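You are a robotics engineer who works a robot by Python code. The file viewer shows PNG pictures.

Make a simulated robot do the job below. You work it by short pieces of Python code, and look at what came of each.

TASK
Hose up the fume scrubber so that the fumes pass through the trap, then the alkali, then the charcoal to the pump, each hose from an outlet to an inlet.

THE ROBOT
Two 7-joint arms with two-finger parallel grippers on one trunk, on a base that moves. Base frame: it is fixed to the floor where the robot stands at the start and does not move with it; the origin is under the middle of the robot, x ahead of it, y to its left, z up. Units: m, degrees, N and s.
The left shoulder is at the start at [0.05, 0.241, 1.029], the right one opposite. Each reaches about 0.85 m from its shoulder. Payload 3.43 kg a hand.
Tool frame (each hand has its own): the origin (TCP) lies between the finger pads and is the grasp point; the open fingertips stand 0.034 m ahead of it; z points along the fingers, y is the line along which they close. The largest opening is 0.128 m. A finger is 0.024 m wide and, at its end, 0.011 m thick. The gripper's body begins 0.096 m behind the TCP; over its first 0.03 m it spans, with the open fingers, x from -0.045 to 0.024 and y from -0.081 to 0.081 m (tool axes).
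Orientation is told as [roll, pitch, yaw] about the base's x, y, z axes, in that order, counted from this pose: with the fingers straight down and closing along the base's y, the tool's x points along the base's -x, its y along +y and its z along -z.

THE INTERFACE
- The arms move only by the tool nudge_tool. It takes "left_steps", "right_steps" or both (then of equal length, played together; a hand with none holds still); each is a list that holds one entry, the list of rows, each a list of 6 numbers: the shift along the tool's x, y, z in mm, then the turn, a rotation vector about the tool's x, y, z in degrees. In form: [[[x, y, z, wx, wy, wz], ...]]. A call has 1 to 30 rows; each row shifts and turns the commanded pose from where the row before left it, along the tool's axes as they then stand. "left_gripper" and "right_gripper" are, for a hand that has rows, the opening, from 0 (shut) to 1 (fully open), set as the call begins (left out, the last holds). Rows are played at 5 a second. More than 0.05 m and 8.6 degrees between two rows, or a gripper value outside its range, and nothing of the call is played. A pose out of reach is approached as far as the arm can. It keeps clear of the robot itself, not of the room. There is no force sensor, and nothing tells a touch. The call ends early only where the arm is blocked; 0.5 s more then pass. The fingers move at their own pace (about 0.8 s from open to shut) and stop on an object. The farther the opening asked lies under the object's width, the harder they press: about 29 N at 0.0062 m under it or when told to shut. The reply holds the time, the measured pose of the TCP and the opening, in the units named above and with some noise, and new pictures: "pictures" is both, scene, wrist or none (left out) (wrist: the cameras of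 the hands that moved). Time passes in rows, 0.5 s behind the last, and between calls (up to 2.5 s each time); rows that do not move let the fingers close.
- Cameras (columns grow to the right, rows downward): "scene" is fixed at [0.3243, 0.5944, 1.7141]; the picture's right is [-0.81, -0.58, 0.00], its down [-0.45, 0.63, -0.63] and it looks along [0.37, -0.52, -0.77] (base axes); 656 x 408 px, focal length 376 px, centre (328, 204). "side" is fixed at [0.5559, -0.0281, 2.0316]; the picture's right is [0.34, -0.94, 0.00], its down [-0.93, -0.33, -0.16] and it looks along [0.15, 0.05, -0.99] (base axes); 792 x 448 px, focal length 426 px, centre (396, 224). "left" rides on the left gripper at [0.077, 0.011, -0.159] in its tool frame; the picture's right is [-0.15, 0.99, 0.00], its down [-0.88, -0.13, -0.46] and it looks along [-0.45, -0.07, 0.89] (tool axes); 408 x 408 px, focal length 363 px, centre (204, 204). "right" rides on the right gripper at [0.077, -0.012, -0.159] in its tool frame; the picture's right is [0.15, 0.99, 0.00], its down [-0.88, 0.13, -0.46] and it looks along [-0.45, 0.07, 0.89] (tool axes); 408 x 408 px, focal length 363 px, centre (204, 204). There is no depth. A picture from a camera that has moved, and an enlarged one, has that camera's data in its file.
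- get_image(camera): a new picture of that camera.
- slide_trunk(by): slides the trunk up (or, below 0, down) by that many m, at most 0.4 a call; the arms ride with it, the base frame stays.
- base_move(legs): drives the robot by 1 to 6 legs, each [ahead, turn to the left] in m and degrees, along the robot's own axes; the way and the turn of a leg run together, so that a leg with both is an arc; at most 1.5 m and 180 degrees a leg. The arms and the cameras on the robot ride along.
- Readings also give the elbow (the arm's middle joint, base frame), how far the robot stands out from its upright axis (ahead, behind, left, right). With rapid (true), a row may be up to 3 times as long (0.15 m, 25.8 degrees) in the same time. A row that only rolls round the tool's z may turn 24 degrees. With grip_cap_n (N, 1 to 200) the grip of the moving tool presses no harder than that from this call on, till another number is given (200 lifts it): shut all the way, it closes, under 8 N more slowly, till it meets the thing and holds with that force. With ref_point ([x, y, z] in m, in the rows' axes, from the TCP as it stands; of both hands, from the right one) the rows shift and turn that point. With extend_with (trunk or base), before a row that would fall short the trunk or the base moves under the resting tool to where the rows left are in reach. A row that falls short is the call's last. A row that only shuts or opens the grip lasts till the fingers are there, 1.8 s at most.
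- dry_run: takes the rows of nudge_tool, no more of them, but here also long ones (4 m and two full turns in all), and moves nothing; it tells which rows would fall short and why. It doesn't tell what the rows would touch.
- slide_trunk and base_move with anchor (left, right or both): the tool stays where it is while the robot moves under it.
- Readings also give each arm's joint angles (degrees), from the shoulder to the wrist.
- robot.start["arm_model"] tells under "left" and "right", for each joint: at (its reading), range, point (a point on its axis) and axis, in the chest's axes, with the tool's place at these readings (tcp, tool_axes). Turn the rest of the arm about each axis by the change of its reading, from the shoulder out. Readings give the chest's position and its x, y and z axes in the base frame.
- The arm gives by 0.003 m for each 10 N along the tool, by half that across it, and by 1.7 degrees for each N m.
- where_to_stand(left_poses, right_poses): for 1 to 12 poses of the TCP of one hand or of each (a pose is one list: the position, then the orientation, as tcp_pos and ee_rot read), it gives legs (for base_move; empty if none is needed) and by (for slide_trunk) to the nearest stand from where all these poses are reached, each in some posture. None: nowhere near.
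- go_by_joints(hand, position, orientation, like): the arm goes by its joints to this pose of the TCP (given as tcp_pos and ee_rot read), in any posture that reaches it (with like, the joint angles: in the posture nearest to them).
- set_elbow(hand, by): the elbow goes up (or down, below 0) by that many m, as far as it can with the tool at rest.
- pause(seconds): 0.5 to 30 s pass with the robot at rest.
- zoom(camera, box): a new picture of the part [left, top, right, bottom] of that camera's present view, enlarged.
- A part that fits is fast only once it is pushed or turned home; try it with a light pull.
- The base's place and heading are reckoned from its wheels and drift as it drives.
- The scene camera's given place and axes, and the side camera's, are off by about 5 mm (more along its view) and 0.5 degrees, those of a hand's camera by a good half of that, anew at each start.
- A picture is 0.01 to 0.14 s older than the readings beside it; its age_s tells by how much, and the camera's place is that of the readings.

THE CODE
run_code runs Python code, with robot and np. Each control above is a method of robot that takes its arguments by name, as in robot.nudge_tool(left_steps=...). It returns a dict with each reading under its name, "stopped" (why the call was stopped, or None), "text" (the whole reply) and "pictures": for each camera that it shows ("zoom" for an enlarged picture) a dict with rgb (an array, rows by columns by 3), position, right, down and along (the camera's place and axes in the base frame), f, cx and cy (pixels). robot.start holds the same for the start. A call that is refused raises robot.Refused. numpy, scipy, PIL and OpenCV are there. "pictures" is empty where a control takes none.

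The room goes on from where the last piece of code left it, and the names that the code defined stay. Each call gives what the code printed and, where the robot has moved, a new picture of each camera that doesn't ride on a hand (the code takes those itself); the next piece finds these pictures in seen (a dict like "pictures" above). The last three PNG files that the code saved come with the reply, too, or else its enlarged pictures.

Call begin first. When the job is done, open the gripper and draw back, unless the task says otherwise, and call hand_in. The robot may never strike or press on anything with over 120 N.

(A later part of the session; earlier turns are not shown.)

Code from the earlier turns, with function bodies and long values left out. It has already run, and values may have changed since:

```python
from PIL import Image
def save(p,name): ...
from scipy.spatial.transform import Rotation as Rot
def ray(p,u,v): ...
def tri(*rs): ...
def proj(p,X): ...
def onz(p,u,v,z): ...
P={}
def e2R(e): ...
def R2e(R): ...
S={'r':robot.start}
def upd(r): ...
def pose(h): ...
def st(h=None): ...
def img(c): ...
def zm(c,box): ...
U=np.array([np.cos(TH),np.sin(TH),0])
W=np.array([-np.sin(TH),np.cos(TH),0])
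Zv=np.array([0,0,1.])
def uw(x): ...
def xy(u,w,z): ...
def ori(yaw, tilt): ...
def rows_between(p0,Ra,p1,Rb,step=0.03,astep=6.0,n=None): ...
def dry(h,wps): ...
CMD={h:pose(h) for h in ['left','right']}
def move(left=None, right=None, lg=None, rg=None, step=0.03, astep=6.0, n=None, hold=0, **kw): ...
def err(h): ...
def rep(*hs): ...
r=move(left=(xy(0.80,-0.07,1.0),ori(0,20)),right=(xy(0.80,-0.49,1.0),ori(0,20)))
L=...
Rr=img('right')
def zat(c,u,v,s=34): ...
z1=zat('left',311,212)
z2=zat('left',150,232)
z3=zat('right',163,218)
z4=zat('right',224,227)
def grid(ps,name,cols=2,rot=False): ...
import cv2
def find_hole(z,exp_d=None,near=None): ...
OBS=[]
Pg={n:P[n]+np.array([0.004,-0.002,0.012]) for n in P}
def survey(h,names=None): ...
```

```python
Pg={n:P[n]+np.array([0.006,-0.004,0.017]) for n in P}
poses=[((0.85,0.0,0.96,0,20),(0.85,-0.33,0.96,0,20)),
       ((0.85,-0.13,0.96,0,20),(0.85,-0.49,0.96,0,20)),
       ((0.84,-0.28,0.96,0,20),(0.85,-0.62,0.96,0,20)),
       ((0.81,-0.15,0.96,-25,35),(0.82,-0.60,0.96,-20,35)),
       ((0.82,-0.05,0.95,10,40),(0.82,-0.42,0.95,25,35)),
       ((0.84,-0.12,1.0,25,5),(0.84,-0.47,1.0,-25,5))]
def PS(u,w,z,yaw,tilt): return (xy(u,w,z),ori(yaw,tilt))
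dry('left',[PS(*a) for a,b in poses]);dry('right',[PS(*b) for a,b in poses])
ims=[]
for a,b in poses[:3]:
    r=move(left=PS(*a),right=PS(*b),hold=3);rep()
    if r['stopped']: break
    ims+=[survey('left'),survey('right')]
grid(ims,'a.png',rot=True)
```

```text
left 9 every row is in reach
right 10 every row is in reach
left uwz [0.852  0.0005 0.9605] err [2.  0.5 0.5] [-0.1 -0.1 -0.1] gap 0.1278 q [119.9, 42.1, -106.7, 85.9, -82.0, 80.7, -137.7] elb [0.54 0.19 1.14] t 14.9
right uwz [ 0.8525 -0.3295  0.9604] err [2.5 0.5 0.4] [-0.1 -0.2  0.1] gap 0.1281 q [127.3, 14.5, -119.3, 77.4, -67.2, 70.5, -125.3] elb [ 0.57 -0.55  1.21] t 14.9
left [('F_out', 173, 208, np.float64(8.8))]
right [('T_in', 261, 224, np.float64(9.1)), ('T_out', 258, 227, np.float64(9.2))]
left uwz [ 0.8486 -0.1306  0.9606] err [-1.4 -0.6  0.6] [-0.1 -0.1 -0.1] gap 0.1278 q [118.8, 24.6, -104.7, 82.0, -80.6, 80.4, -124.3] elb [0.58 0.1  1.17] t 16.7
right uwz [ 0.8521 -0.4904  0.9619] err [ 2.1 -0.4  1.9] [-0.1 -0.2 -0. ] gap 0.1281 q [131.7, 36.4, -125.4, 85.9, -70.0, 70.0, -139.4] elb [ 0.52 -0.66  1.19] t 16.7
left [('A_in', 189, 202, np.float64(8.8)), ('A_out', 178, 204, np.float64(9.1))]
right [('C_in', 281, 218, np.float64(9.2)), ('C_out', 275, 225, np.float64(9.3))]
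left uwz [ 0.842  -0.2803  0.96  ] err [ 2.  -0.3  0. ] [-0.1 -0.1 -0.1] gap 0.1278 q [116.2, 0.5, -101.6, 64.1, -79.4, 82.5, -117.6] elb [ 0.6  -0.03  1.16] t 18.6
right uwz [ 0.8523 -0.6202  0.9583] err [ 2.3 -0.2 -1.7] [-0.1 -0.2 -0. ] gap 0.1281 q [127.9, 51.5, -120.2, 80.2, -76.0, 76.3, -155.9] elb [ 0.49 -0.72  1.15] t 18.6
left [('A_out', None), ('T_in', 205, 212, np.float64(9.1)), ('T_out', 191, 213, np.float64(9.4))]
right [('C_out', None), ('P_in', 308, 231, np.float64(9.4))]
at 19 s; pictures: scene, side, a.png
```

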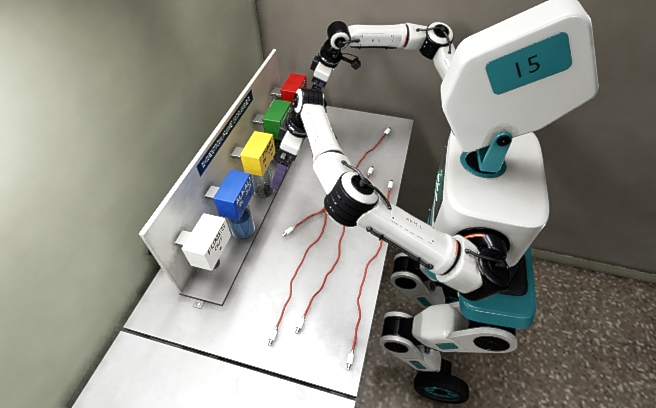

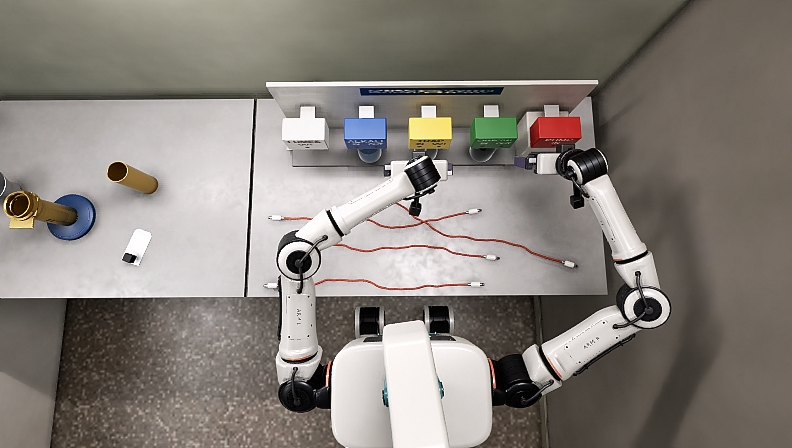

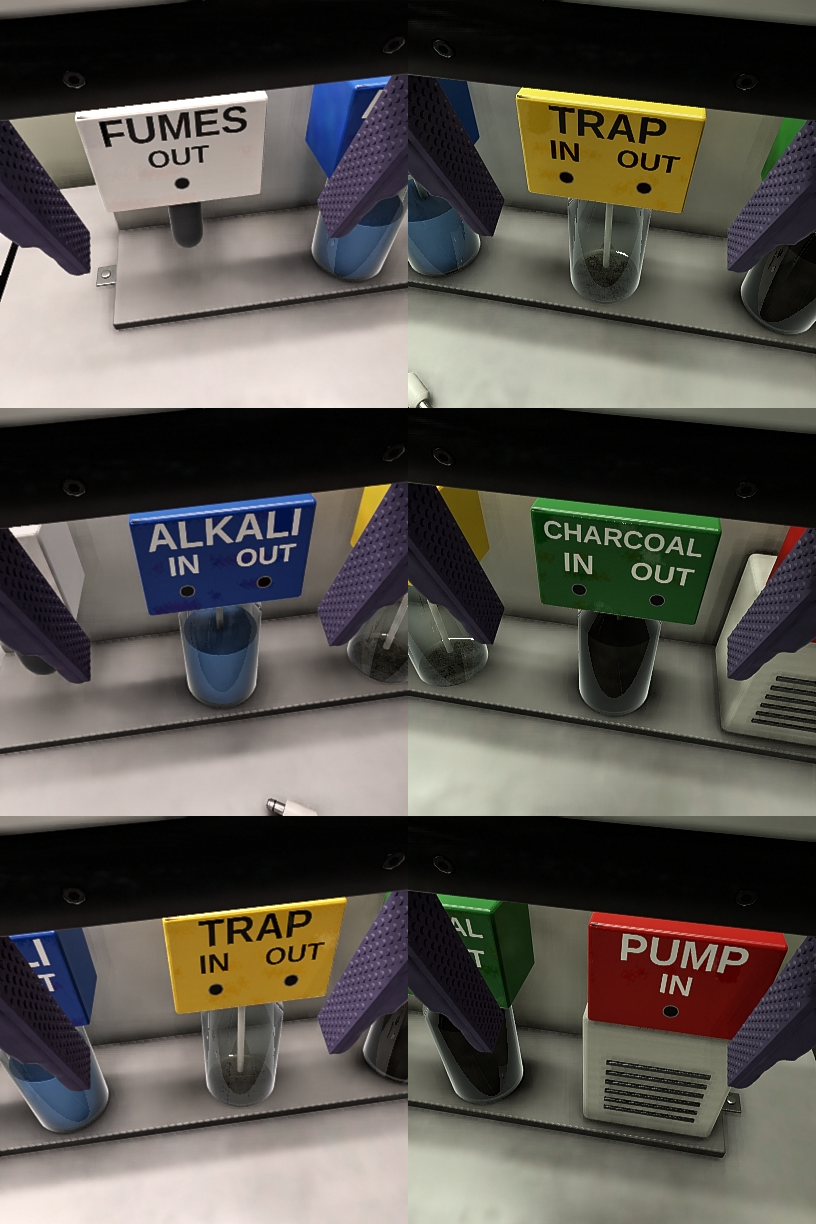

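```python
# attach commanded poses to earlier observations
allp={'left':[PS(0.80,-0.07,1.0,0,20)]+[PS(*a) for a,b in poses],'right':[PS(0.80,-0.49,1.0,0,20)]+[PS(*b) for a,b in poses]}
ims=[]
for a,b in poses[3:]:
    r=move(left=PS(*a),right=PS(*b),hold=3);rep()
    if r['stopped']: break
    ims+=[survey('left'),survey('right')]
grid(ims,'a.png',rot=True)
for o in OBS:
    o['cmd']=min(allp[o['h']],key=lambda t:np.linalg.norm(t[0]-o['p']))
    c=o['cam'];print(o['h'],o['n'],o['R'].T@(c['position']-o['p']),o['R'].T@c['along'],o['R'].T@c['right'])
```

```text
left uwz [ 0.8105 -0.1508  0.9626] err [ 0.5 -0.8  2.6] [-0.3 -0.1 -0.1] gap 0.1278 q [119.2, 39.1, -102.3, 106.8, -91.4, 64.1, -133.9] elb [0.55 0.17 1.15] t 20.4
right uwz [ 0.8219 -0.6013  0.9607] err [ 1.9 -1.3  0.7] [-0.2 -0.1  0.2] gap 0.1281 q [135.5, 56.9, -124.6, 106.0, -98.1, 73.0, -113.3] elb [ 0.45 -0.74  1.15] t 20.4
left [('A_in', 208, 197, np.float64(9.2)), ('A_out', 195, 197, np.float64(8.9)), ('T_in', 183, 209, np.float64(9.1)), ('T_out', 177, 219, np.float64(9.2))]
right [('C_out', None), ('P_in', 272, 230, np.float64(9.3))]
left uwz [ 0.8196 -0.0488  0.9503] err [-0.4  1.2  0.3] [ 0.1 -0.2  0.1] gap 0.1278 q [123.0, 42.8, -109.9, 113.1, -106.7, 76.0, -97.9] elb [0.53 0.19 1.15] t 22.8
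right uwz [ 0.8217 -0.4194  0.9504] err [1.7 0.6 0.4] [ 0.  -0.5 -0.2] gap 0.1281 q [126.8, 47.5, -115.4, 107.1, -85.6, 55.7, -145.4] elb [ 0.5  -0.71  1.15] t 22.8
left [('F_out', 169, 201, np.float64(9.1)), ('A_in', 160, 215, np.float64(9.5))]
right [('A_out', None), ('T_in', 252, 237, np.float64(8.9)), ('T_out', 263, 246, np.float64(8.9)), ('C_in', 288, 256, np.float64(8.5))]
left uwz [ 0.8406 -0.119   1.0011] err [0.6 1.  1.1] [-0.1 -0.1  0.1] gap 0.1278 q [117.6, 15.3, -100.5, 57.4, -70.7, 99.8, -113.8] elb [0.59 0.06 1.17] t 25.6
right uwz [ 0.842  -0.4701  1.0011] err [ 2.  -0.1  1.1] [-0.1 -0.3 -0. ] gap 0.1281 q [125.8, 24.7, -117.0, 62.5, -61.4, 93.4, -123.6] elb [ 0.56 -0.6   1.19] t 25.6
left [('F_out', 186, 210, np.float64(9.2)), ('A_in', 188, 213, np.float64(8.7)), ('A_out', 185, 204, np.float64(9.7))]
right [('C_in', 275, 194, np.float64(9.1)), ('C_out', 260, 198, np.float64(9.2))]
left F_out [ 0.0762  0.0113 -0.1579] [-0.4507 -0.0678  0.89  ] [-0.145   0.9894  0.0021]
left A_in [ 0.0762  0.0113 -0.1579] [-0.4507 -0.0678  0.89  ] [-0.145   0.9894  0.0021]
left A_out [ 0.0762  0.0113 -0.1579] [-0.4507 -0.0678  0.89  ] [-0.145   0.9894  0.0021]
right C_in [ 0.0757 -0.0107 -0.1609] [-0.4518  0.0659  0.8896] [0.1474 0.989  0.0016]
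right C_out [ 0.0757 -0.0107 -0.1609] [-0.4518  0.0659  0.8896] [0.1474 0.989  0.0016]
left F_out [ 0.0782  0.0122 -0.1596] [-0.4504 -0.0672  0.8902] [-0.1462  0.9893  0.0006]
right T_in [ 0.0769 -0.0104 -0.1597] [-0.4506  0.0679  0.8901] [ 0.1477  0.989  -0.0007]
right T_out [ 0.0769 -0.0104 -0.1597] [-0.4506  0.0679  0.8901] [ 0.1477  0.989  -0.0007]
left A_in [ 0.0772  0.0132 -0.1603] [-0.4507 -0.0681  0.8901] [-0.1476  0.989   0.001 ]
left A_out [ 0.0772  0.0132 -0.1603] [-0.4507 -0.0681  0.8901] [-0.1476  0.989   0.001 ]
right C_in [ 0.078  -0.0117 -0.1588] [-0.4508  0.0673  0.8901] [0.1476 0.9891 0.0001]
right C_out [ 0.078  -0.0117 -0.1588] [-0.4508  0.0673  0.8901] [0.1476 0.9891 0.0001]
left T_in [ 0.076   0.0118 -0.1591] [-0.4503 -0.0678  0.8904] [-0.1473  0.9891  0.0008]
left T_out [ 0.076   0.0118 -0.1591] [-0.4503 -0.0678  0.8904] [-0.1473  0.9891  0.0008]
right P_in [ 0.0749 -0.0115 -0.1604] [-0.4503  0.0666  0.8904] [ 0.1453  0.9894 -0.0005]
left A_in [ 0.0769  0.0137 -0.1595] [-0.4502 -0.0695  0.8902] [-0.148   0.989   0.0024]
left A_out [ 0.0769  0.0137 -0.1595] [-0.4502 -0.0695  0.8902] [-0.148   0.989   0.0024]
left T_in [ 0.0769  0.0137 -0.1595] [-0.4502 -0.0695  0.8902] [-0.148   0.989   0.0024]
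left T_out [ 0.0769  0.0137 -0.1595] [-0.4502 -0.0695  0.8902] [-0.148   0.989   0.0024]
right P_in [ 0.0756 -0.0108 -0.1595] [-0.4525  0.0686  0.8892] [ 0.1463  0.9893 -0.0018]
left F_out [ 0.0755  0.0103 -0.1597] [-0.4483 -0.0655  0.8915] [-0.1471  0.9892 -0.0014]
left A_in [ 0.0755  0.0103 -0.1597] [-0.4483 -0.0655  0.8915] [-0.1471  0.9892 -0.0014]
right T_in [ 0.0748 -0.0113 -0.1604] [-0.4492  0.0669  0.891 ] [ 0.1455  0.9894 -0.001 ]
right T_out [ 0.0748 -0.0113 -0.1604] [-0.4492  0.0669  0.891 ] [ 0.1455  0.9894 -0.001 ]
right C_in [ 0.0748 -0.0113 -0.1604] [-0.4492  0.0669  0.891 ] [ 0.1455  0.9894 -0.001 ]
left F_out [ 0.0759  0.0116 -0.1587] [-0.45   -0.0683  0.8904] [-0.1468  0.9891  0.0018]
left A_in [ 0.0759  0.0116 -0.1587] [-0.45   -0.0683  0.8904] [-0.1468  0.9891  0.0018]
left A_out [ 0.0759  0.0116 -0.1587] [-0.45   -0.0683  0.8904] [-0.1468  0.9891  0.0018]
right C_in [ 0.0775 -0.0106 -0.1607] [-0.4513  0.068   0.8897] [ 0.1483  0.9889 -0.0004]
right C_out [ 0.0775 -0.0106 -0.1607] [-0.4513  0.068   0.8897] [ 0.1483  0.9889 -0.0004]
at 26 s; pictures: scene, side, a.png
```

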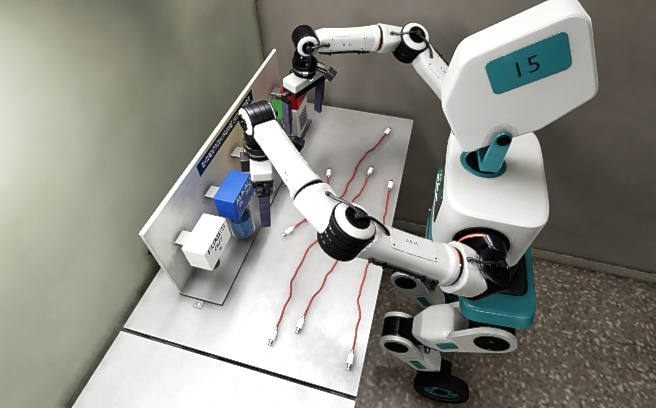

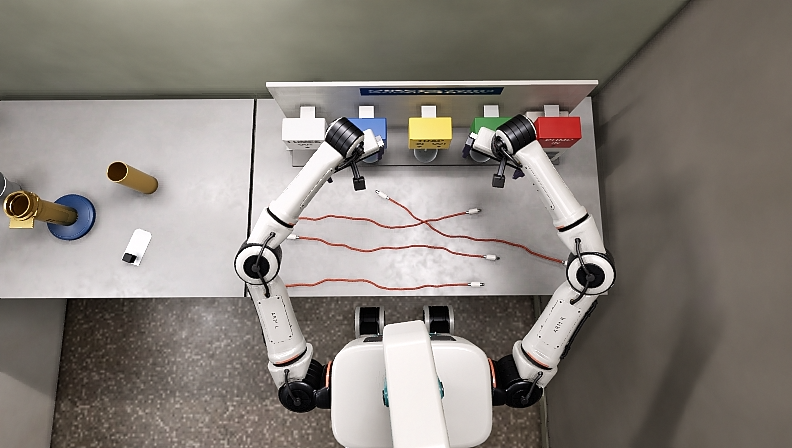

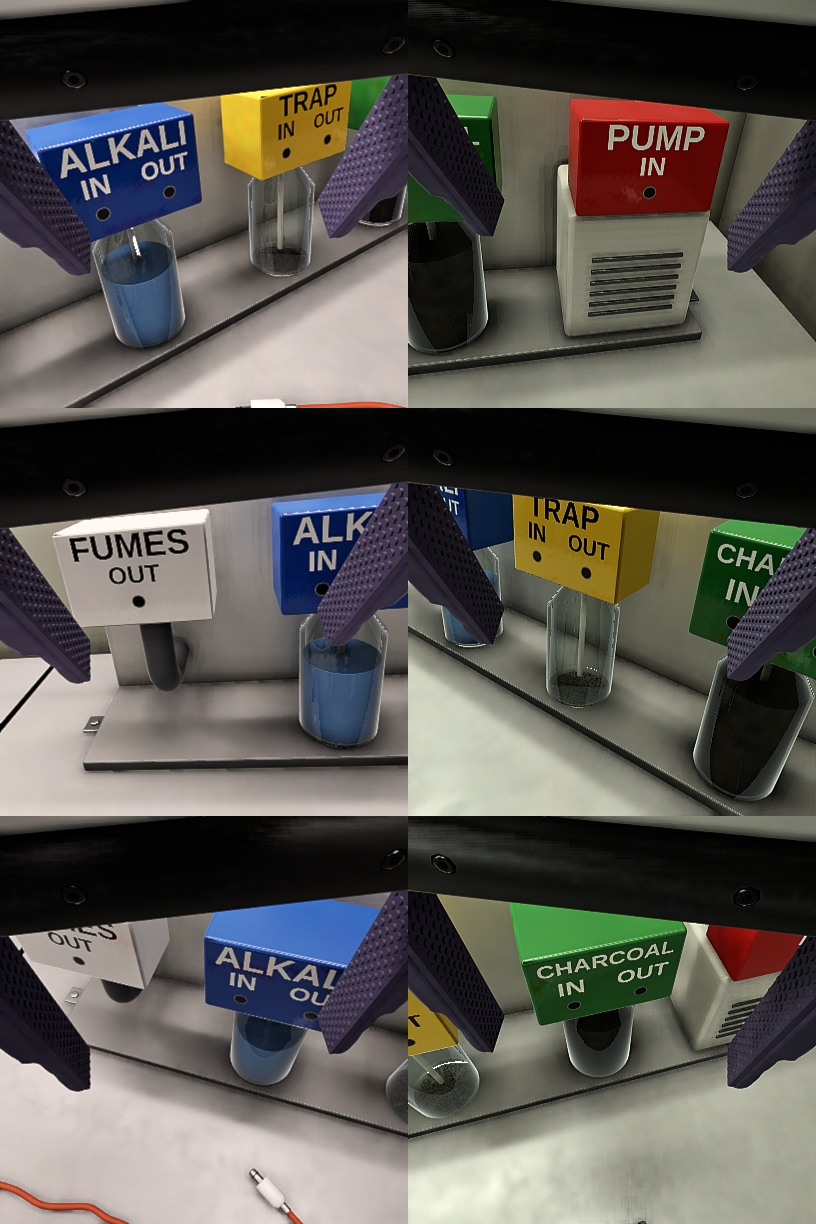

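```python
from scipy.optimize import least_squares
names=list(P)
def camR(c):
    M=np.array([c['right'],c['down'],c['along']]).T
    u,s,vt=np.linalg.svd(M);return u@vt
MT={}
for h in('left','right'):
    os_=[o for o in OBS if o['h']==h]
    MT[h]=(np.mean([o['R'].T@(o['cam']['position']-o['p']) for o in os_],0),Rot.from_matrix([o['R'].T@camR(o['cam']) for o in os_]).mean().as_matrix())
    print(h,MT[h])
def fit(mode,obs):
    def cam(o):
        if mode=='cam': return np.array(o['cam']['position']),camR(o['cam'])
        p,R=o['cmd'] if mode=='cmd' else (o['p'],o['R'])
        return p+R@MT[o['h']][0],R@MT[o['h']][1]
    def res(x):
        out=[]
        for o in obs:
            k=0 if o['h']=='left' else 6;p,R=cam(o)
            p=p+R@x[k:k+3];R=R@Rot.from_rotvec(x[k+3:k+6]).as_matrix()
            X=x[12+3*names.index(o['n']):][:3];d=R.T@(X-p);c=o['cam']
            out+=[(d[0]-d[2]*(o['uv'][0]-c['cx'])/c['f'])*1000,(d[1]-d[2]*(o['uv'][1]-c['cy'])/c['f'])*1000]
        pr=np.r_[x[0:3]/0.004,x[3:6]/0.007,x[6:9]/0.004,x[9:12]/0.007]*0.3
        return np.r_[out,pr]
    s=least_squares(res,np.r_[np.zeros(12),np.concatenate([Pg[n] for n in names])])
    rr=s.fun[:-12];print(mode,'rms',rr.std(),'max',abs(rr).max());print(s.x[:3]*1000,np.degrees(s.x[3:6]),s.x[6:9]*1000,np.degrees(s.x[9:12]))
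    for i,n in enumerate(names): print(n,uw(s.x[12+3*i:][:3]))
    return s
sc=fit('cam',OBS);print(np.round(sc.fun[:-12].reshape(-1,2),2).T);s2=fit('cmd',OBS);s3=fit('meas',OBS)
for o in OBS[::2]:
    p,R=o['cmd'];print(o['h'],uw(o['cam']['position']-p-R@MT[o['h']][0])*1000,np.degrees(Rot.from_matrix(camR(o['cam'])@(R@MT[o['h']][1]).T).as_rotvec()))
```

```text
left (array([ 0.0764,  0.0121, -0.1591]), array([[-0.1469, -0.8808, -0.4501],
       [ 0.9891, -0.1302, -0.068 ],
       [ 0.0013, -0.4552,  0.8904]]))
right (array([ 0.0762, -0.011 , -0.1601]), array([[ 0.1469, -0.8805, -0.4507],
       [ 0.9891,  0.1306,  0.0672],
       [-0.0003, -0.4557,  0.8901]]))
cam rms 0.2767111752590707 max 0.7383042804200175
[ 5.5743 -1.0559  7.5631] [-0.242  -0.14    0.2318] [2.4642 1.7205 0.6533] [ 0.6894 -0.4813  0.6046]
F_out [0.9149 0.013  0.9267]
A_in [ 0.9117 -0.1202  0.9278]
A_out [ 0.911  -0.1715  0.928 ]
T_in [ 0.9119 -0.2904  0.9271]
T_out [ 0.9112 -0.3425  0.9268]
C_in [ 0.9119 -0.4608  0.9247]
C_out [ 0.9106 -0.5141  0.9244]
P_in [ 0.908  -0.6529  0.9259]
[[ 0.56  0.05  0.2   0.55  0.15 -0.74 -0.02  0.48 -0.07  0.14  0.21  0.18  0.53  0.05 -0.12 -0.24 -0.19 -0.24 -0.32  0.15  0.46  0.58 -0.27 -0.43
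  -0.35 -0.33 -0.32 -0.1  -0.28 -0.25]
 [ 0.1  -0.18 -0.15 -0.25 -0.35  0.06 -0.17  0.23  0.08  0.26  0.2   0.15 -0.07 -0.23 -0.18 -0.1   0.04  0.31  0.04  0.15 -0.23  0.37 -0.12 -0.01
  -0.2   0.07 -0.21 -0.14  0.28  0.29]]
cmd rms 0.4542039511911911 max 1.169954702554439
[ 0.7885 -7.4807  9.3702] [-1.2272  0.536   0.6818] [ 2.4838 -4.1951  4.8752] [-0.0597 -0.7871 -0.0258]
F_out [0.9131 0.0106 0.9246]
A_in [ 0.9114 -0.1226  0.9234]
A_out [ 0.9097 -0.174   0.9238]
T_in [ 0.9109 -0.2925  0.9221]
T_out [ 0.9101 -0.3447  0.922 ]
C_in [ 0.9069 -0.4623  0.9228]
C_out [ 0.9042 -0.5141  0.9252]
P_in [ 0.9066 -0.6537  0.9217]
meas rms 0.27651168045490887 max 0.8262851124529406
[ 3.8531 -4.8431  7.1793] [-0.4065 -0.3815  0.3002] [  1.2707 -10.7646   2.6529] [-1.2332 -0.4981 -0.3021]
F_out [0.9142 0.0113 0.9236]
A_in [ 0.9117 -0.1231  0.9235]
A_out [ 0.9106 -0.1752  0.924 ]
T_in [ 0.9089 -0.2929  0.9245]
T_out [ 0.9083 -0.345   0.9244]
C_in [ 0.9097 -0.4621  0.9221]
C_out [ 0.9083 -0.515   0.9233]
P_in [ 0.9028 -0.6532  0.9241]
left [ 2.4877  0.2292 -0.1985] [ 0.0573 -0.1209  0.2265]
left [ 2.4877  0.2292 -0.1985] [ 0.0573 -0.1209  0.2265]
right [ 1.3434 -0.4109 -0.1856] [ 0.0845 -0.2579 -0.0757]
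right [ 1.5593  1.0092 -0.6856] [ 0.1611 -0.1451 -0.0163]
left [-2.7202 -0.0657  1.2015] [ 0.1593 -0.0897  0.1024]
right [ 0.515  -1.3069 -0.3856] [ 0.1322 -0.175   0.0635]
left [ 2.2253 -1.0748 -0.0985] [ 0.1584 -0.0576  0.1224]
right [ 2.9981 -0.9003 -1.3856] [ 0.1807 -0.1101 -0.0535]
left [0.0189 0.2083 2.3856] [ 0.142  -0.1222  0.1252]
left [0.0189 0.2083 2.3856] [ 0.142  -0.1222  0.1252]
left [-0.0058 -0.2557  0.828 ] [ 0.1575 -0.0003  0.0023]
right [2.2086 0.147  0.1653] [ 0.2137 -0.3478  0.1298]
right [2.2086 0.147  0.1653] [ 0.2137 -0.3478  0.1298]
left [1.1836 0.5686 0.5268] [ 0.1189 -0.0112 -0.0863]
right [0.0635 0.9191 1.0402] [ 0.0748 -0.3526  0.0901]
at 26 s; pictures: none, as the robot has not moved
```

```python
PORT={n:sc.x[12+3*i:][:3].copy() for i,n in enumerate(names)}
COR={'left':sc.x[:6].copy(),'right':sc.x[6:12].copy()}
def cc(c,h):
    R=camR(c);p=np.array(c['position'])+R@COR[h][:3];R=R@Rot.from_rotvec(COR[h][3:]).as_matrix()
    o=dict(c);o.update(position=p,right=R[:,0],down=R[:,1],along=R[:,2]);return o
dry('right',[PS(0.7,-0.55,0.98,-30,20),PS(0.60,-0.735,0.88,-110,20),PS(0.60,-0.735,0.78,-110,20),PS(0.7,-0.7,0.95,-50,20),PS(0.88,-0.653,0.95,0,20),PS(0.8,-0.3,0.95,30,20),PS(0.812,-0.177,0.9,60,20),PS(0.812,-0.177,0.78,60,20),PS(0.8,-0.3,0.95,30,20),PS(0.88,-0.514,0.95,0,20)])
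r=move(left=PS(0.78,-0.15,0.98,40,20),right=PS(0.70,-0.55,0.98,-30,20),lg=0.4,rg=0.4);rep()
r=move(left=PS(0.80,-0.19,0.88,60,20),right=PS(0.60,-0.725,0.88,-110,20),hold=2);rep()
L=img('left');Rr=img('right');grid([L,Rr],'a.png',rot=False)
```

```text
right 20 right hand would fall short: row 15, 16 (row 15: joint 7 at its end (1 is at the shoulder); short by 0.01 m and 2.0 degrees; another posture of the arm reaches the last pose; with extend_with the robot looks for a place from which the rows are in reach)
left uwz [ 0.7812 -0.1492  0.9808] err [1.2 0.8 0.8] [ 0.3 -0.2  0. ] gap 0.0511 q [125.5, 16.5, -106.3, 86.0, -75.7, 92.9, -76.2] elb [0.57 0.06 1.2 ] t 27.3
right uwz [ 0.703  -0.5497  0.9798] err [ 3.   0.3 -0.2] [-0.2 -0.2 -0.1] gap 0.0517 q [146.3, 55.3, -123.1, 116.3, -77.0, 88.9, -98.0] elb [ 0.44 -0.74  1.18] t 27.3
left uwz [ 0.8007 -0.1888  0.8803] err [0.7 1.2 0.3] [-0.   0.1  0.2] gap 0.0511 q [114.5, 4.3, -111.9, 74.2, -77.3, 90.2, -56.2] elb [ 0.61 -0.    1.15] t 30.6
right uwz [ 0.6035 -0.7269  0.8791] err [ 3.5 -1.9 -0.9] [-0.3 -0.   0.2] gap 0.0517 q [142.9, 81.4, -132.8, 116.5, -92.5, 111.1, -40.1] elb [ 0.37 -0.8   1.07] t 30.6
at 31 s; pictures: scene, side, a.png
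```

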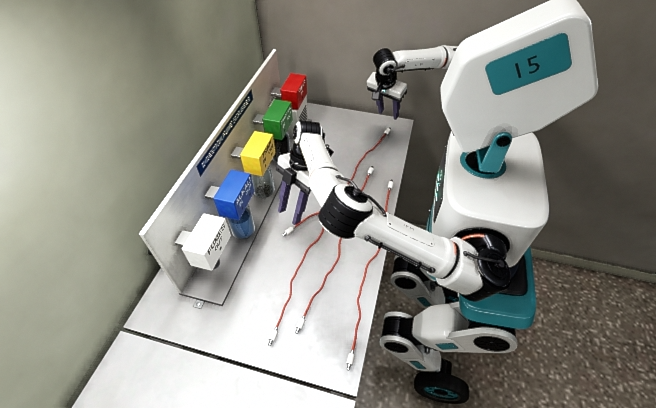

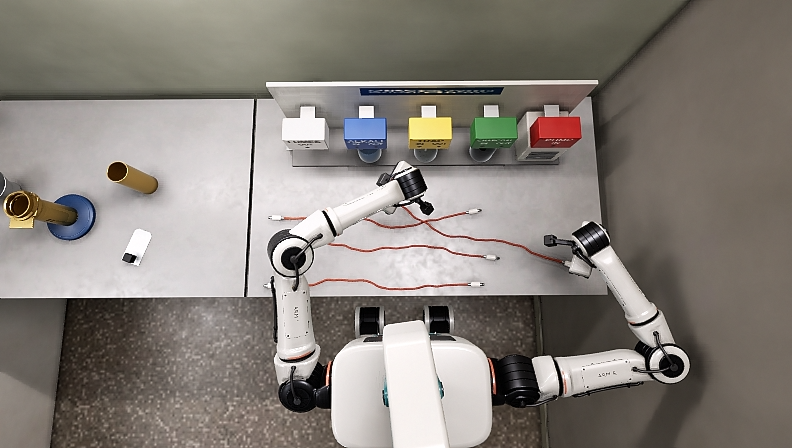

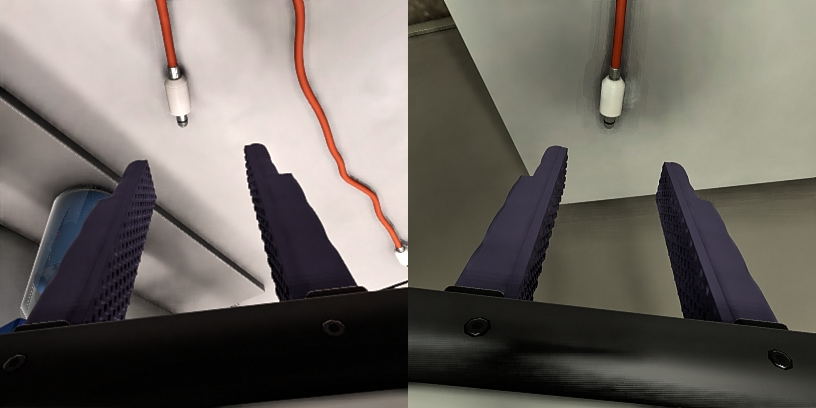

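```python
zl1=zat('left',178,98,40);zr1=zat('right',204,99,40)
r=move(left=PS(0.80,-0.19,0.82,60,20),right=PS(0.60,-0.725,0.82,-110,20),hold=3);rep()
L=img('left');Rr=img('right');grid([L,Rr],'b.png',rot=False)
Xl=onz(cc(zl1,'left'),204,204,0.765);Xr=onz(cc(zr1,'right'),204,204,0.765);print(uw(Xl),uw(Xr))
zl2=zat('left',*proj(cc(L,'left'),Xl),50);zr2=zat('right',*proj(cc(Rr,'right'),Xr),50)
grid([zl1,zr1,zl2,zr2],'a.png')
```

```text
left uwz [ 0.8005 -0.1887  0.8218] err [0.5 1.3 1.8] [-0.   0.1  0.2] gap 0.0511 q [110.0, 3.5, -116.0, 75.9, -80.1, 84.2, -53.1] elb [ 0.62 -0.01  1.12] t 31.9
right uwz [ 0.603  -0.7269  0.8203] err [ 3.  -1.9  0.3] [-0.3 -0.2  0.1] gap 0.0517 q [132.8, 83.3, -132.6, 118.2, -98.5, 103.7, -38.2] elb [ 0.37 -0.8   1.05] t 31.9
[ 0.8181 -0.1806  0.765 ] [ 0.5966 -0.7372  0.765 ]
at 32 s; pictures: scene, side, b.png, a.png
```

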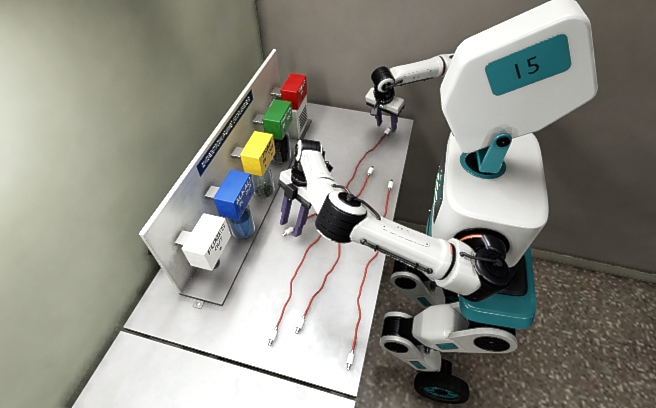

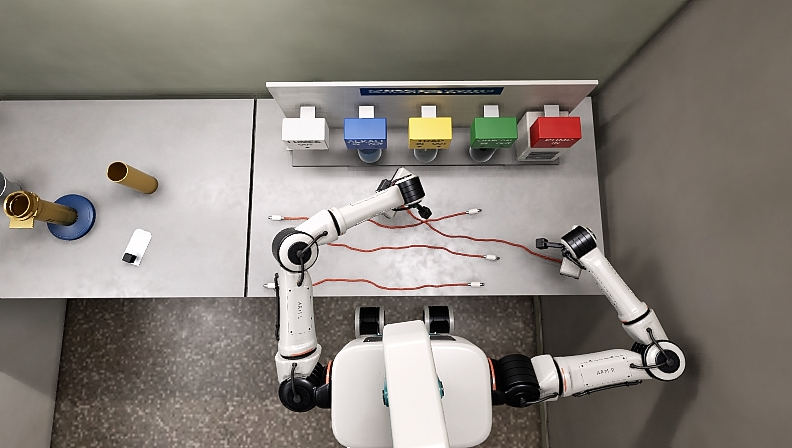

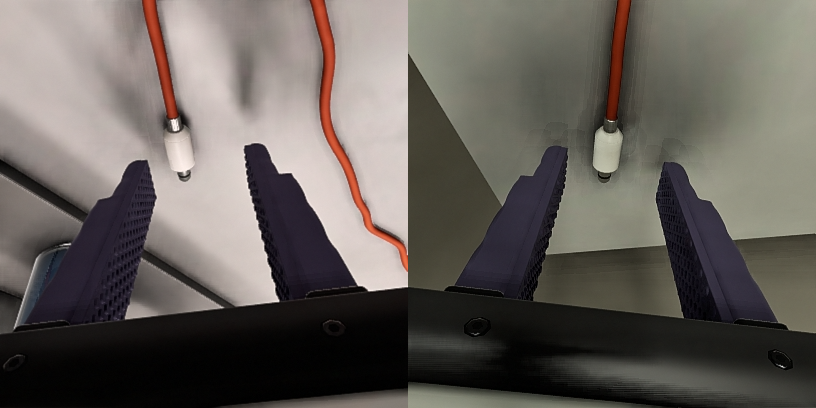

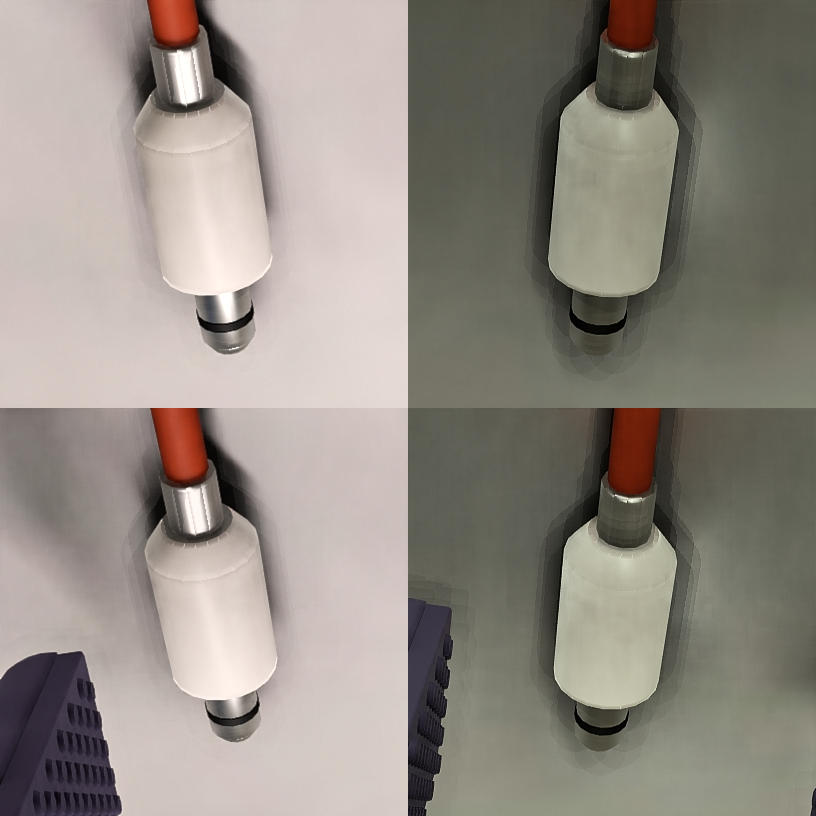

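```python
for h,za,zb,pts in [('left',zl1,zl2,[((226.5,326.5),(234,314)),((219,295),(227,291)),((193,153),(206,174)),((186,105),(196,127)),((180,48),(186,77))]),
                    ('right',zr1,zr2,[((189,330),(193,323)),((194,296),(196,301)),((216,109),(215,140)),((222,51),(221,87))])]:
    for a,b in pts:
        x,e=tri(ray(cc(za,h),*a),ray(cc(zb,h),*b));x0,e=tri(ray(za,*a),ray(zb,*b));print(h,uw(x),uw(x0),e)
    for z,wpx in ((za,None),(zb,None)): print(z['f'],(x-cc(z,h)['position'])@z['along'])
```

```text
left [ 0.8255 -0.1662  0.7716] [ 0.8257 -0.1746  0.7778] [0.0008, 0.0008]
left [ 0.8218 -0.1721  0.774 ] [ 0.8221 -0.1805  0.7803] [0.0008, 0.0008]
left [ 0.8094 -0.1912  0.7754] [ 0.8097 -0.1997  0.7819] [0.001, 0.001]
left [ 0.8078 -0.1947  0.7697] [ 0.8081 -0.2032  0.7763] [0.0008, 0.0008]
left [ 0.8038 -0.2008  0.7684] [ 0.8042 -0.2093  0.7752] [0.0005, 0.0005]
1850.7 0.24049042676873342
1480.6 0.1993645422944396
right [ 0.5922 -0.7499  0.7769] [ 0.5906 -0.7527  0.7751] [0.0002, 0.0002]
right [ 0.5951 -0.7413  0.782 ] [ 0.5935 -0.7439  0.7801] [0.0002, 0.0002]
right [ 0.6038 -0.7161  0.7796] [ 0.6018 -0.7187  0.7766] [0.0001, 0.0001]
right [ 0.6059 -0.7098  0.777 ] [ 0.6038 -0.7124  0.7736] [0.0002, 0.0002]
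1850.7 0.23540740993087367
1480.6 0.1939657071125502
at 32 s; pictures: none, as the robot has not moved
```

```python
f1=zat('right',152,180,45);f2=zat('right',262,192,45);f3=zat('left',148,190,45);f4=zat('left',253,177,45)
def draw(c,pts,col=(0,255,0),lines=True):
    im=np.ascontiguousarray(np.asarray(c['rgb']).astype('uint8')).copy()
    q=[proj(c,x) for x in pts]
    for a in q: cv2.circle(im,(int(round(a[0]-.5)),int(round(a[1]-.5))),2,col,-1)
    if lines:
        for a,b in zip(q[:-1],q[1:]): cv2.line(im,tuple(int(round(v)) for v in a),tuple(int(round(v)) for v in b),col,1)
    o=dict(c);o['rgb']=im;return o
def toolpose(c,h):
    # nominal tool pose implied by the reported camera pose
    R=camR(c)@MT[h][1].T;return np.array(c['position'])-R@np.array([0.077,0.0115 if h=='left' else -0.0115,-0.159]),R
out=[]
for f,h,s in((f1,'right',-1),(f2,'right',1),(f3,'left',-1),(f4,'left',1)):
    p,R=toolpose(f,h);g=S['r'][h+'_finger_gap']/2*s
    pts=[p+R@np.array(a) for a in[(0.012,g,0),(0.012,g,0.034),(-0.012,g,0.034),(-0.012,g,0)]]
    a=draw(f,pts);a['rgb']=np.clip(255*(a['rgb']/255.)**0.6,0,255);out.append(a)
grid(out,'a.png')
```

```text
at 32 s; pictures: a.png
```

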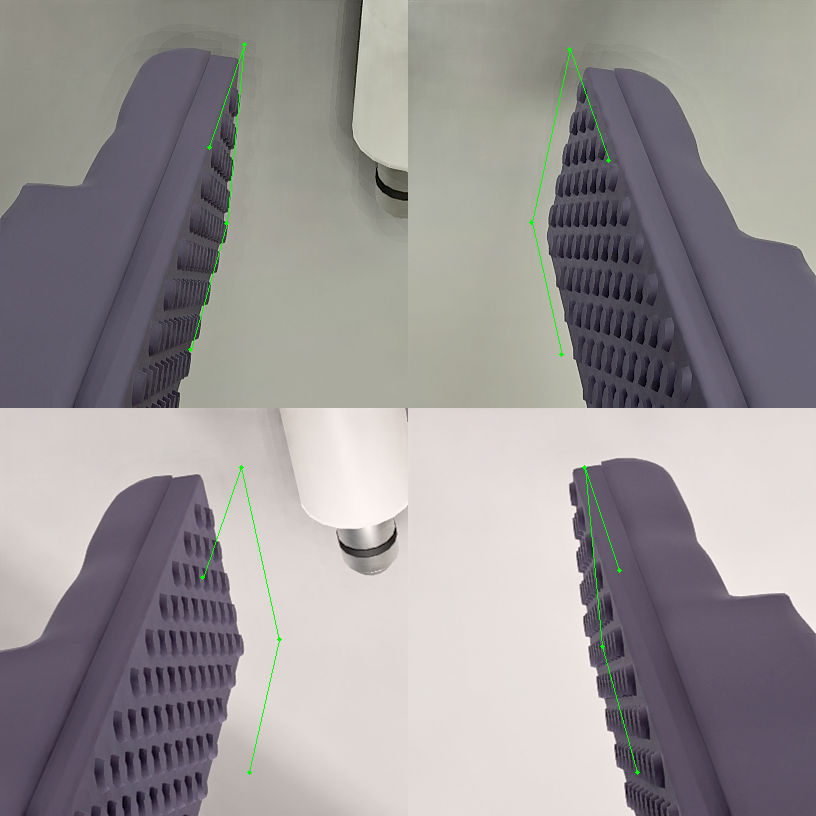

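```python
FT=[]
for f,h,s,uv in((f1,'right',-1,(238,58)),(f2,'right',1,(177,68)),(f3,'left',-1,(199,66)),(f4,'left',1,(167,59))):
    p,R=toolpose(f,h);FT.append((f,h,p+R@np.array([0.0115,s*(0.0257+0.0012),0.034]),uv))
def fit2():
    def cam(c,h,x):
        k=0 if h=='left' else 6;p,R=np.array(c['position']),camR(c)
        return p+R@x[k:k+3],R@Rot.from_rotvec(x[k+3:k+6]).as_matrix()
    def e(c,h,x,X,uv):
        p,R=cam(c,h,x);d=R.T@(X-p);return [(d[0]-d[2]*(uv[0]-c['cx'])/c['f'])*1000,(d[1]-d[2]*(uv[1]-c['cy'])/c['f'])*1000]
    def res(x):
        out=[]
        for o in OBS: out+=e(o['cam'],o['h'],x,x[12+3*names.index(o['n']):][:3],o['uv'])
        for f,h,X,uv in FT: out+=e(f,h,x,X,uv)
        pr=np.r_[x[0:3]/0.003,x[3:6]/0.005,x[6:9]/0.003,x[9:12]/0.005]*0.6
        Q=np.array([uw(x[12+3*i:][:3]) for i in range(8)])
        A=np.c_[np.ones(8),Q[:,1]];ru=Q[:,0]-A@np.linalg.lstsq(A,Q[:,0],rcond=None)[0]
        return np.r_[out,pr,ru*500,(Q[:,2]-Q[:,2].mean())*500]
    s=least_squares(res,np.r_[np.zeros(12),np.concatenate([Pg[n] for n in names])])
    print(s.fun[:2*len(OBS)].std(),s.fun[2*len(OBS):][:8]);print(s.x[:3]*1000,np.degrees(s.x[3:6]),s.x[6:9]*1000,np.degrees(s.x[9:12]))
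    for i,n in enumerate(names): print(n,uw(s.x[12+3*i:][:3]))
    return s
sc=fit2();PORT={n:sc.x[12+3*i:][:3].copy() for i,n in enumerate(names)};COR={'left':sc.x[:6].copy(),'right':sc.x[6:12].copy()}
for h,za,zb,pts in [('left',zl1,zl2,[((226.5,326.5),(234,314)),((219,295),(227,291)),((193,153),(206,174)),((186,105),(196,127)),((180,48),(186,77))]),
                    ('right',zr1,zr2,[((189,330),(193,323)),((194,296),(196,301)),((216,109),(215,140)),((222,51),(221,87))])]:
    for a,b in pts:
        x,e=tri(ray(cc(za,h),*a),ray(cc(zb,h),*b));print(h,uw(x),e)
```

```text
0.36886309756713814 [ 0.1517  0.2207 -0.0133 -0.2103 -0.4472 -0.2773 -0.0167 -0.0477]
[ 3.0412 -1.2411  6.7657] [-0.157   0.0803  0.0881] [ 0.0538 -0.7298  1.5743] [ 0.2687 -0.2232  0.0849]
F_out [0.9143 0.0118 0.9262]
A_in [ 0.9124 -0.1217  0.9265]
A_out [ 0.9123 -0.1735  0.9262]
T_in [ 0.9114 -0.2917  0.9265]
T_out [ 0.9109 -0.3439  0.9265]
C_in [ 0.9098 -0.462   0.9259]
C_out [ 0.9092 -0.5148  0.9256]
P_in [ 0.9078 -0.654   0.9258]
left [ 0.8261 -0.1681  0.772 ] [0.0007, 0.0007]
left [ 0.8224 -0.1741  0.7745] [0.0007, 0.0007]
left [ 0.8101 -0.1933  0.7759] [0.001, 0.001]
left [ 0.8085 -0.1968  0.7703] [0.0007, 0.0007]
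left [ 0.8045 -0.2029  0.7691] [0.0004, 0.0004]
right [ 0.59   -0.7513  0.7739] [0.0003, 0.0003]
right [ 0.5929 -0.7426  0.779 ] [0.0002, 0.0002]
right [ 0.6013 -0.7174  0.7759] [0.0002, 0.0002]
right [ 0.6033 -0.7111  0.7731] [0.0002, 0.0002]
at 32 s; pictures: none, as the robot has not moved
```

```python
ZT=0.761;RB=0.008;ZP=ZT+RB
PROF=[(0.014,0.0025),(0.0115,0.004),(0.0075,0.0042),(0.0,0.008),(-0.023,0.008),(-0.028,0.005),(-0.036,0.004)]
def overlay(c,o,a,col=(0,255,0)):
    im=np.ascontiguousarray(np.asarray(c['rgb']).astype('uint8')).copy()
    e1=np.cross(a,Zv);e1/=np.linalg.norm(e1);e2=np.cross(e1,a)
    for s,r in PROF:
        q=np.array([proj(c,o+a*s+r*(np.cos(t)*e1+np.sin(t)*e2)) for t in np.linspace(0,2*np.pi,28,endpoint=False)])
        for x in q: cv2.circle(im,(int(round(x[0]-.5)),int(round(x[1]-.5))),1,col,-1)
    d=dict(c);d['rgb']=im;return d
def plug_from(c,sh,fe):
    s=onz(c,*sh,ZP+RB);f=onz(c,*fe,ZP+0.004);a=s-f;a[2]=0;L_=np.linalg.norm(a);a/=L_;s[2]=ZP
    print('shoulder',uw(s),'yaw',round(yawof(a),1),'len',round(L_,4));return s,a
def yawof(a): return float(np.degrees(np.arctan2(a@W,a@U)))
TILT=10;BACK=0.0148;CLR=0.0015
def grasp_pose(o,a,dz=0,tilt=None):
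    tilt=TILT if tilt is None else tilt
    R=ori(yawof(a),tilt);tip=o-a*BACK;tip[2]=ZT+CLR+0.012*np.sin(np.radians(tilt))+dz
    return tip-0.034*R[:,2],R
o,a=plug_from(cc(zr1,'right'),(194,296),(222,51));o,a=plug_from(cc(zr2,'right'),(196,301),(221,87))
r=move(left=PS(0.72,-0.25,0.95,0,20),right=grasp_pose(o,a,0.012),rg=0.28,hold=3);rep()
Rr=img('right');z=cc(zat('right',*proj(cc(Rr,'right'),o-a*0.01),60),'right')
grid([Rr,overlay(z,o,a),overlay(cc(zr1,'right'),o,a),overlay(cc(zr2,'right'),o,a)],'a.png')
```

```text
shoulder [ 0.5923 -0.7438  0.769 ] yaw -108.3 len 0.0345
shoulder [ 0.5926 -0.7444  0.769 ] yaw -108.3 len 0.035
left uwz [ 0.7182 -0.2495  0.9518] err [-1.8  0.5  1.8] [ 0.1 -0.1  0.1] gap 0.0511 q [123.2, 13.5, -99.1, 99.6, -78.3, 82.0, -95.6] elb [0.58 0.04 1.19] t 34.8
right uwz [ 0.6015 -0.7254  0.8099] err [ 2.4 -0.6 -0.2] [-0.2  0.1  0. ] gap 0.0357 q [133.7, 91.2, -130.1, 117.2, -96.5, 100.2, -46.4] elb [ 0.34 -0.8   1.02] t 34.8
at 35 s; pictures: scene, side, a.png
```

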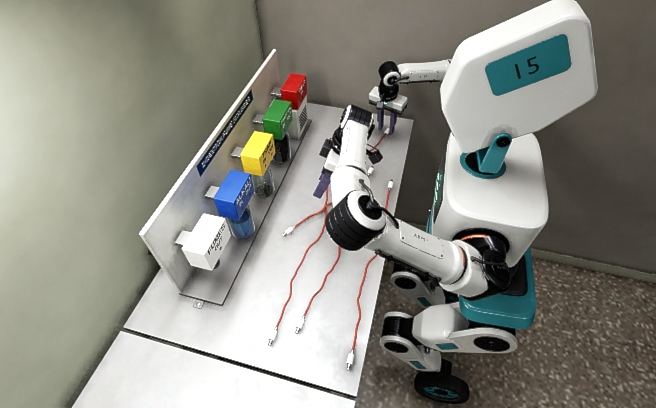

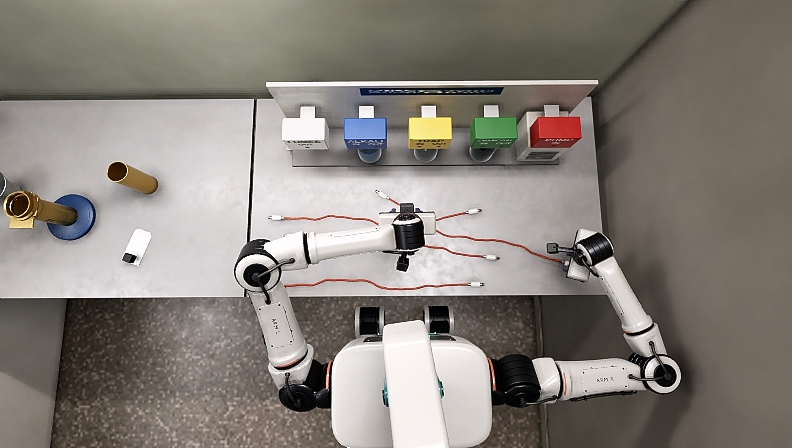

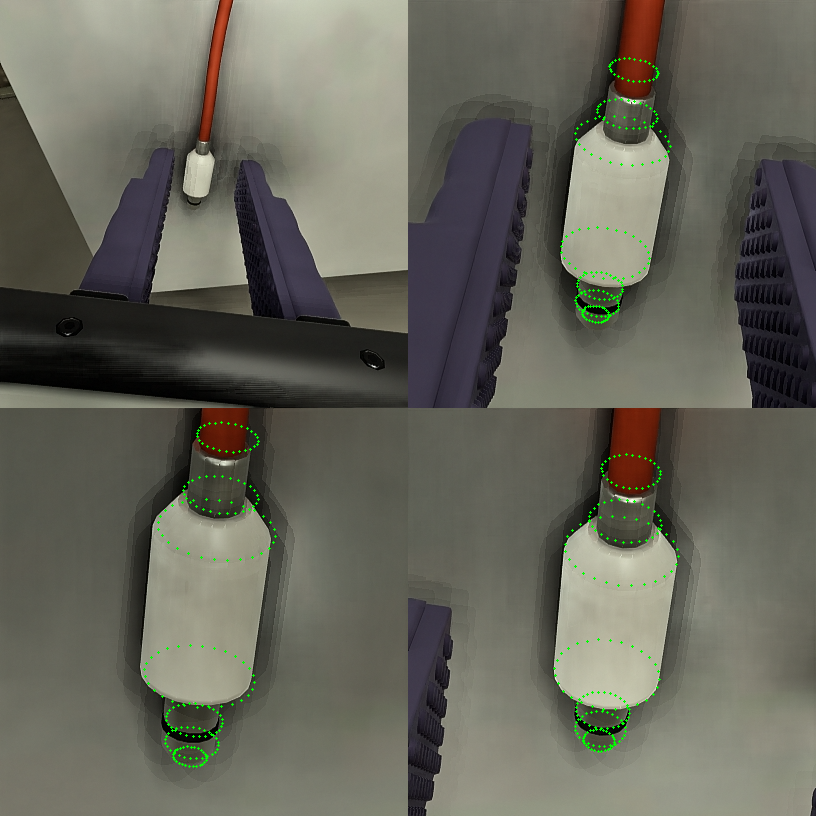

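```python
def gray(c): return cv2.cvtColor(np.asarray(c['rgb']).astype('uint8'),cv2.COLOR_RGB2GRAY).astype('float32')
def shift(ca,cb,box):
    x0,y0,x1,y1=box;T=gray(ca)[y0:y1,x0:x1];m=cv2.matchTemplate(gray(cb),T,cv2.TM_CCOEFF_NORMED)
    j,i=np.unravel_index(m.argmax(),m.shape)
    def sub(a,b,c): return 0.5*(a-c)/(a-2*b+c)
    return np.array([i+sub(m[j,i-1],m[j,i],m[j,i+1])-x0,j+sub(m[j-1,i],m[j,i],m[j+1,i])-y0])
o=o+a*0.001
prev=None;zs=[]
for dz in (0.006,0.004,0.002,0.0,-0.0015,-0.003):
    r=move(right=grasp_pose(o,a,dz),hold=2)
    z=zat('right',198,186,45);zs.append(z)
    s=shift(prev,z,(150,150,260,340)) if prev is not None else None
    print(dz,s,uw(z['position']),np.round(err('right')[0],1));prev=z
    if s is not None and s[1]<2.0: break
grid([zs[0],zs[-1]],'a.png')
```

```text
0.006 None [ 0.6225 -0.6242  0.948 ] [ 2.7 -1.4 -0.6]
0.004 [-0.0395 10.3327] [ 0.6219 -0.6236  0.946 ] [ 2.4 -0.9 -0.9]
0.002 [-0.0675  9.9345] [ 0.6236 -0.6237  0.9444] [ 2.3 -1.6 -1.3]
0.0 [7.7829 7.4052] [ 0.6216 -0.6228  0.942 ] [ 0.9 -0.4 -1.2]
-0.0015 [-7.6861  7.5707] [ 0.6236 -0.6239  0.94  ] [ 2.9 -1.7 -0.5]
-0.003 [-0.894   2.0856] [ 0.6238 -0.6239  0.9397] [ 3.  -1.7  0.6]
at 39 s; pictures: scene, side, a.png
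```

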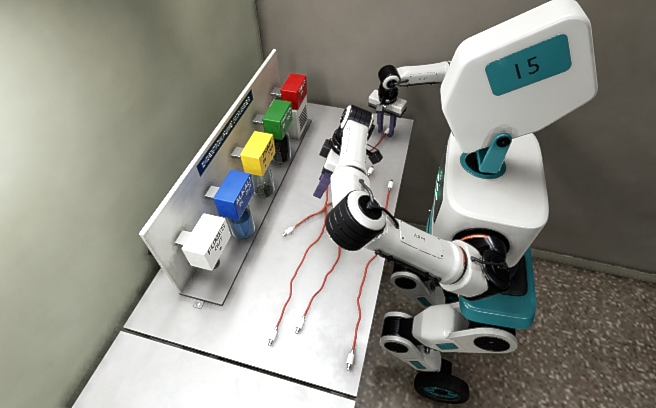

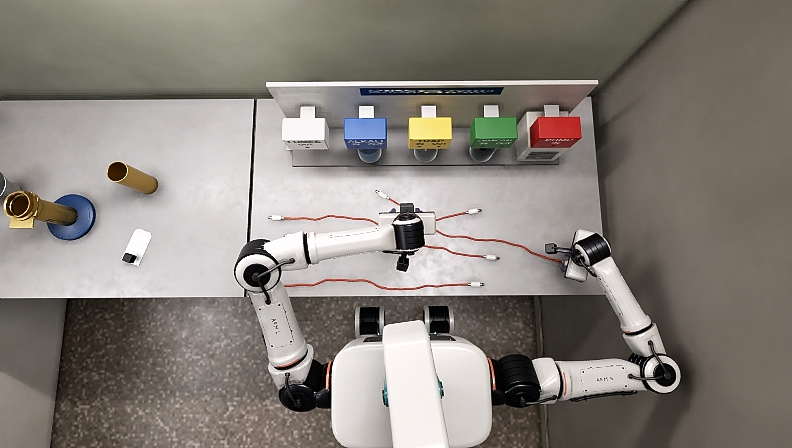

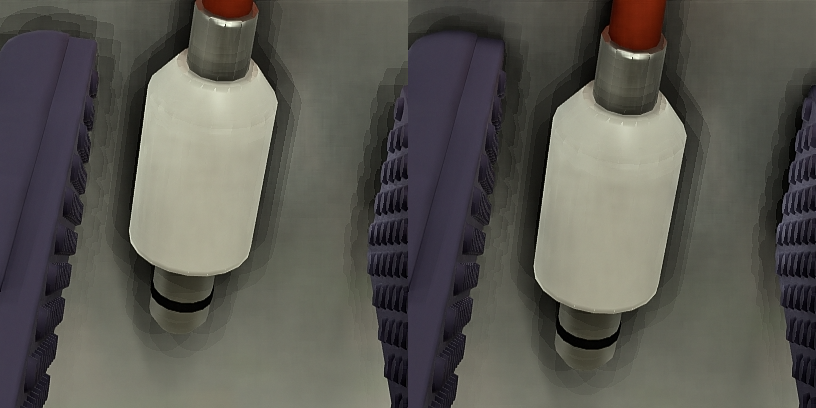

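```python
def to_tool(c,h,X):
    p,R=toolpose(c,h);return R.T@(X-p)
z=zs[-1];o2,a2=plug_from(cc(z,'right'),(592-408,313),(634-408,52))
p,R=toolpose(z,'right');print(to_tool(z,'right',o2),R.T@a2,'tool',uw(p),'cmd',uw(CMD['right'][0]))
gp=grasp_pose(o2,a2,-0.0005);dp=gp[0]-p;dp[2]=0.0025;print(uw(dp))
r=move(right=(CMD['right'][0]+np.array([0,0,0.0025]),CMD['right'][1]),hold=1)
dp[2]=0
r=move(right=(CMD['right'][0]+dp,gp[1]),hold=2);rep('right')
z0=zat('right',200,186,45)
r=move(right=CMD['right'],rg=0.0,n=1,hold=4);rep('right')
z1=zat('right',200,186,45)
r=move(right=(CMD['right'][0]+np.array([0,0,0.04]),CMD['right'][1]),step=0.015,hold=2);rep('right')
z2=zat('right',200,186,45)
grid([z0,z1,z2,img('right')],'a.png')
```

```text
shoulder [ 0.5925 -0.745   0.769 ] yaw -108.5 len 0.0347
[-0.0165 -0.004   0.0307] [-0.985  -0.0074  0.1726] tool [ 0.603  -0.7257  0.7964] cmd [ 0.5988 -0.7257  0.7951]
[-0.0039  0.0003  0.0025]
right uwz [ 0.5984 -0.7259  0.7953] err [ 3.5 -0.5 -2.3] [-0.3  0.1  0.2] gap 0.0357 q [131.9, 92.2, -130.5, 117.9, -97.9, 98.6, -45.8] elb [ 0.34 -0.8   1.02] t 40.2
right uwz [ 0.5984 -0.7259  0.7953] err [ 3.5 -0.5 -2.3] [-0.3  0.1  0.2] gap 0.0146 q [131.8, 92.2, -130.5, 117.9, -97.9, 98.6, -45.8] elb [ 0.33 -0.8   1.02] t 41.8
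right uwz [ 0.5969 -0.7271  0.8364] err [ 2.  -1.7 -1.2] [-0.3  0.1  0.2] gap 0.0146 q [134.2, 91.6, -125.0, 117.3, -94.2, 105.4, -46.6] elb [ 0.34 -0.8   1.02] t 42.9
at 43 s; pictures: scene, side, a.png
```

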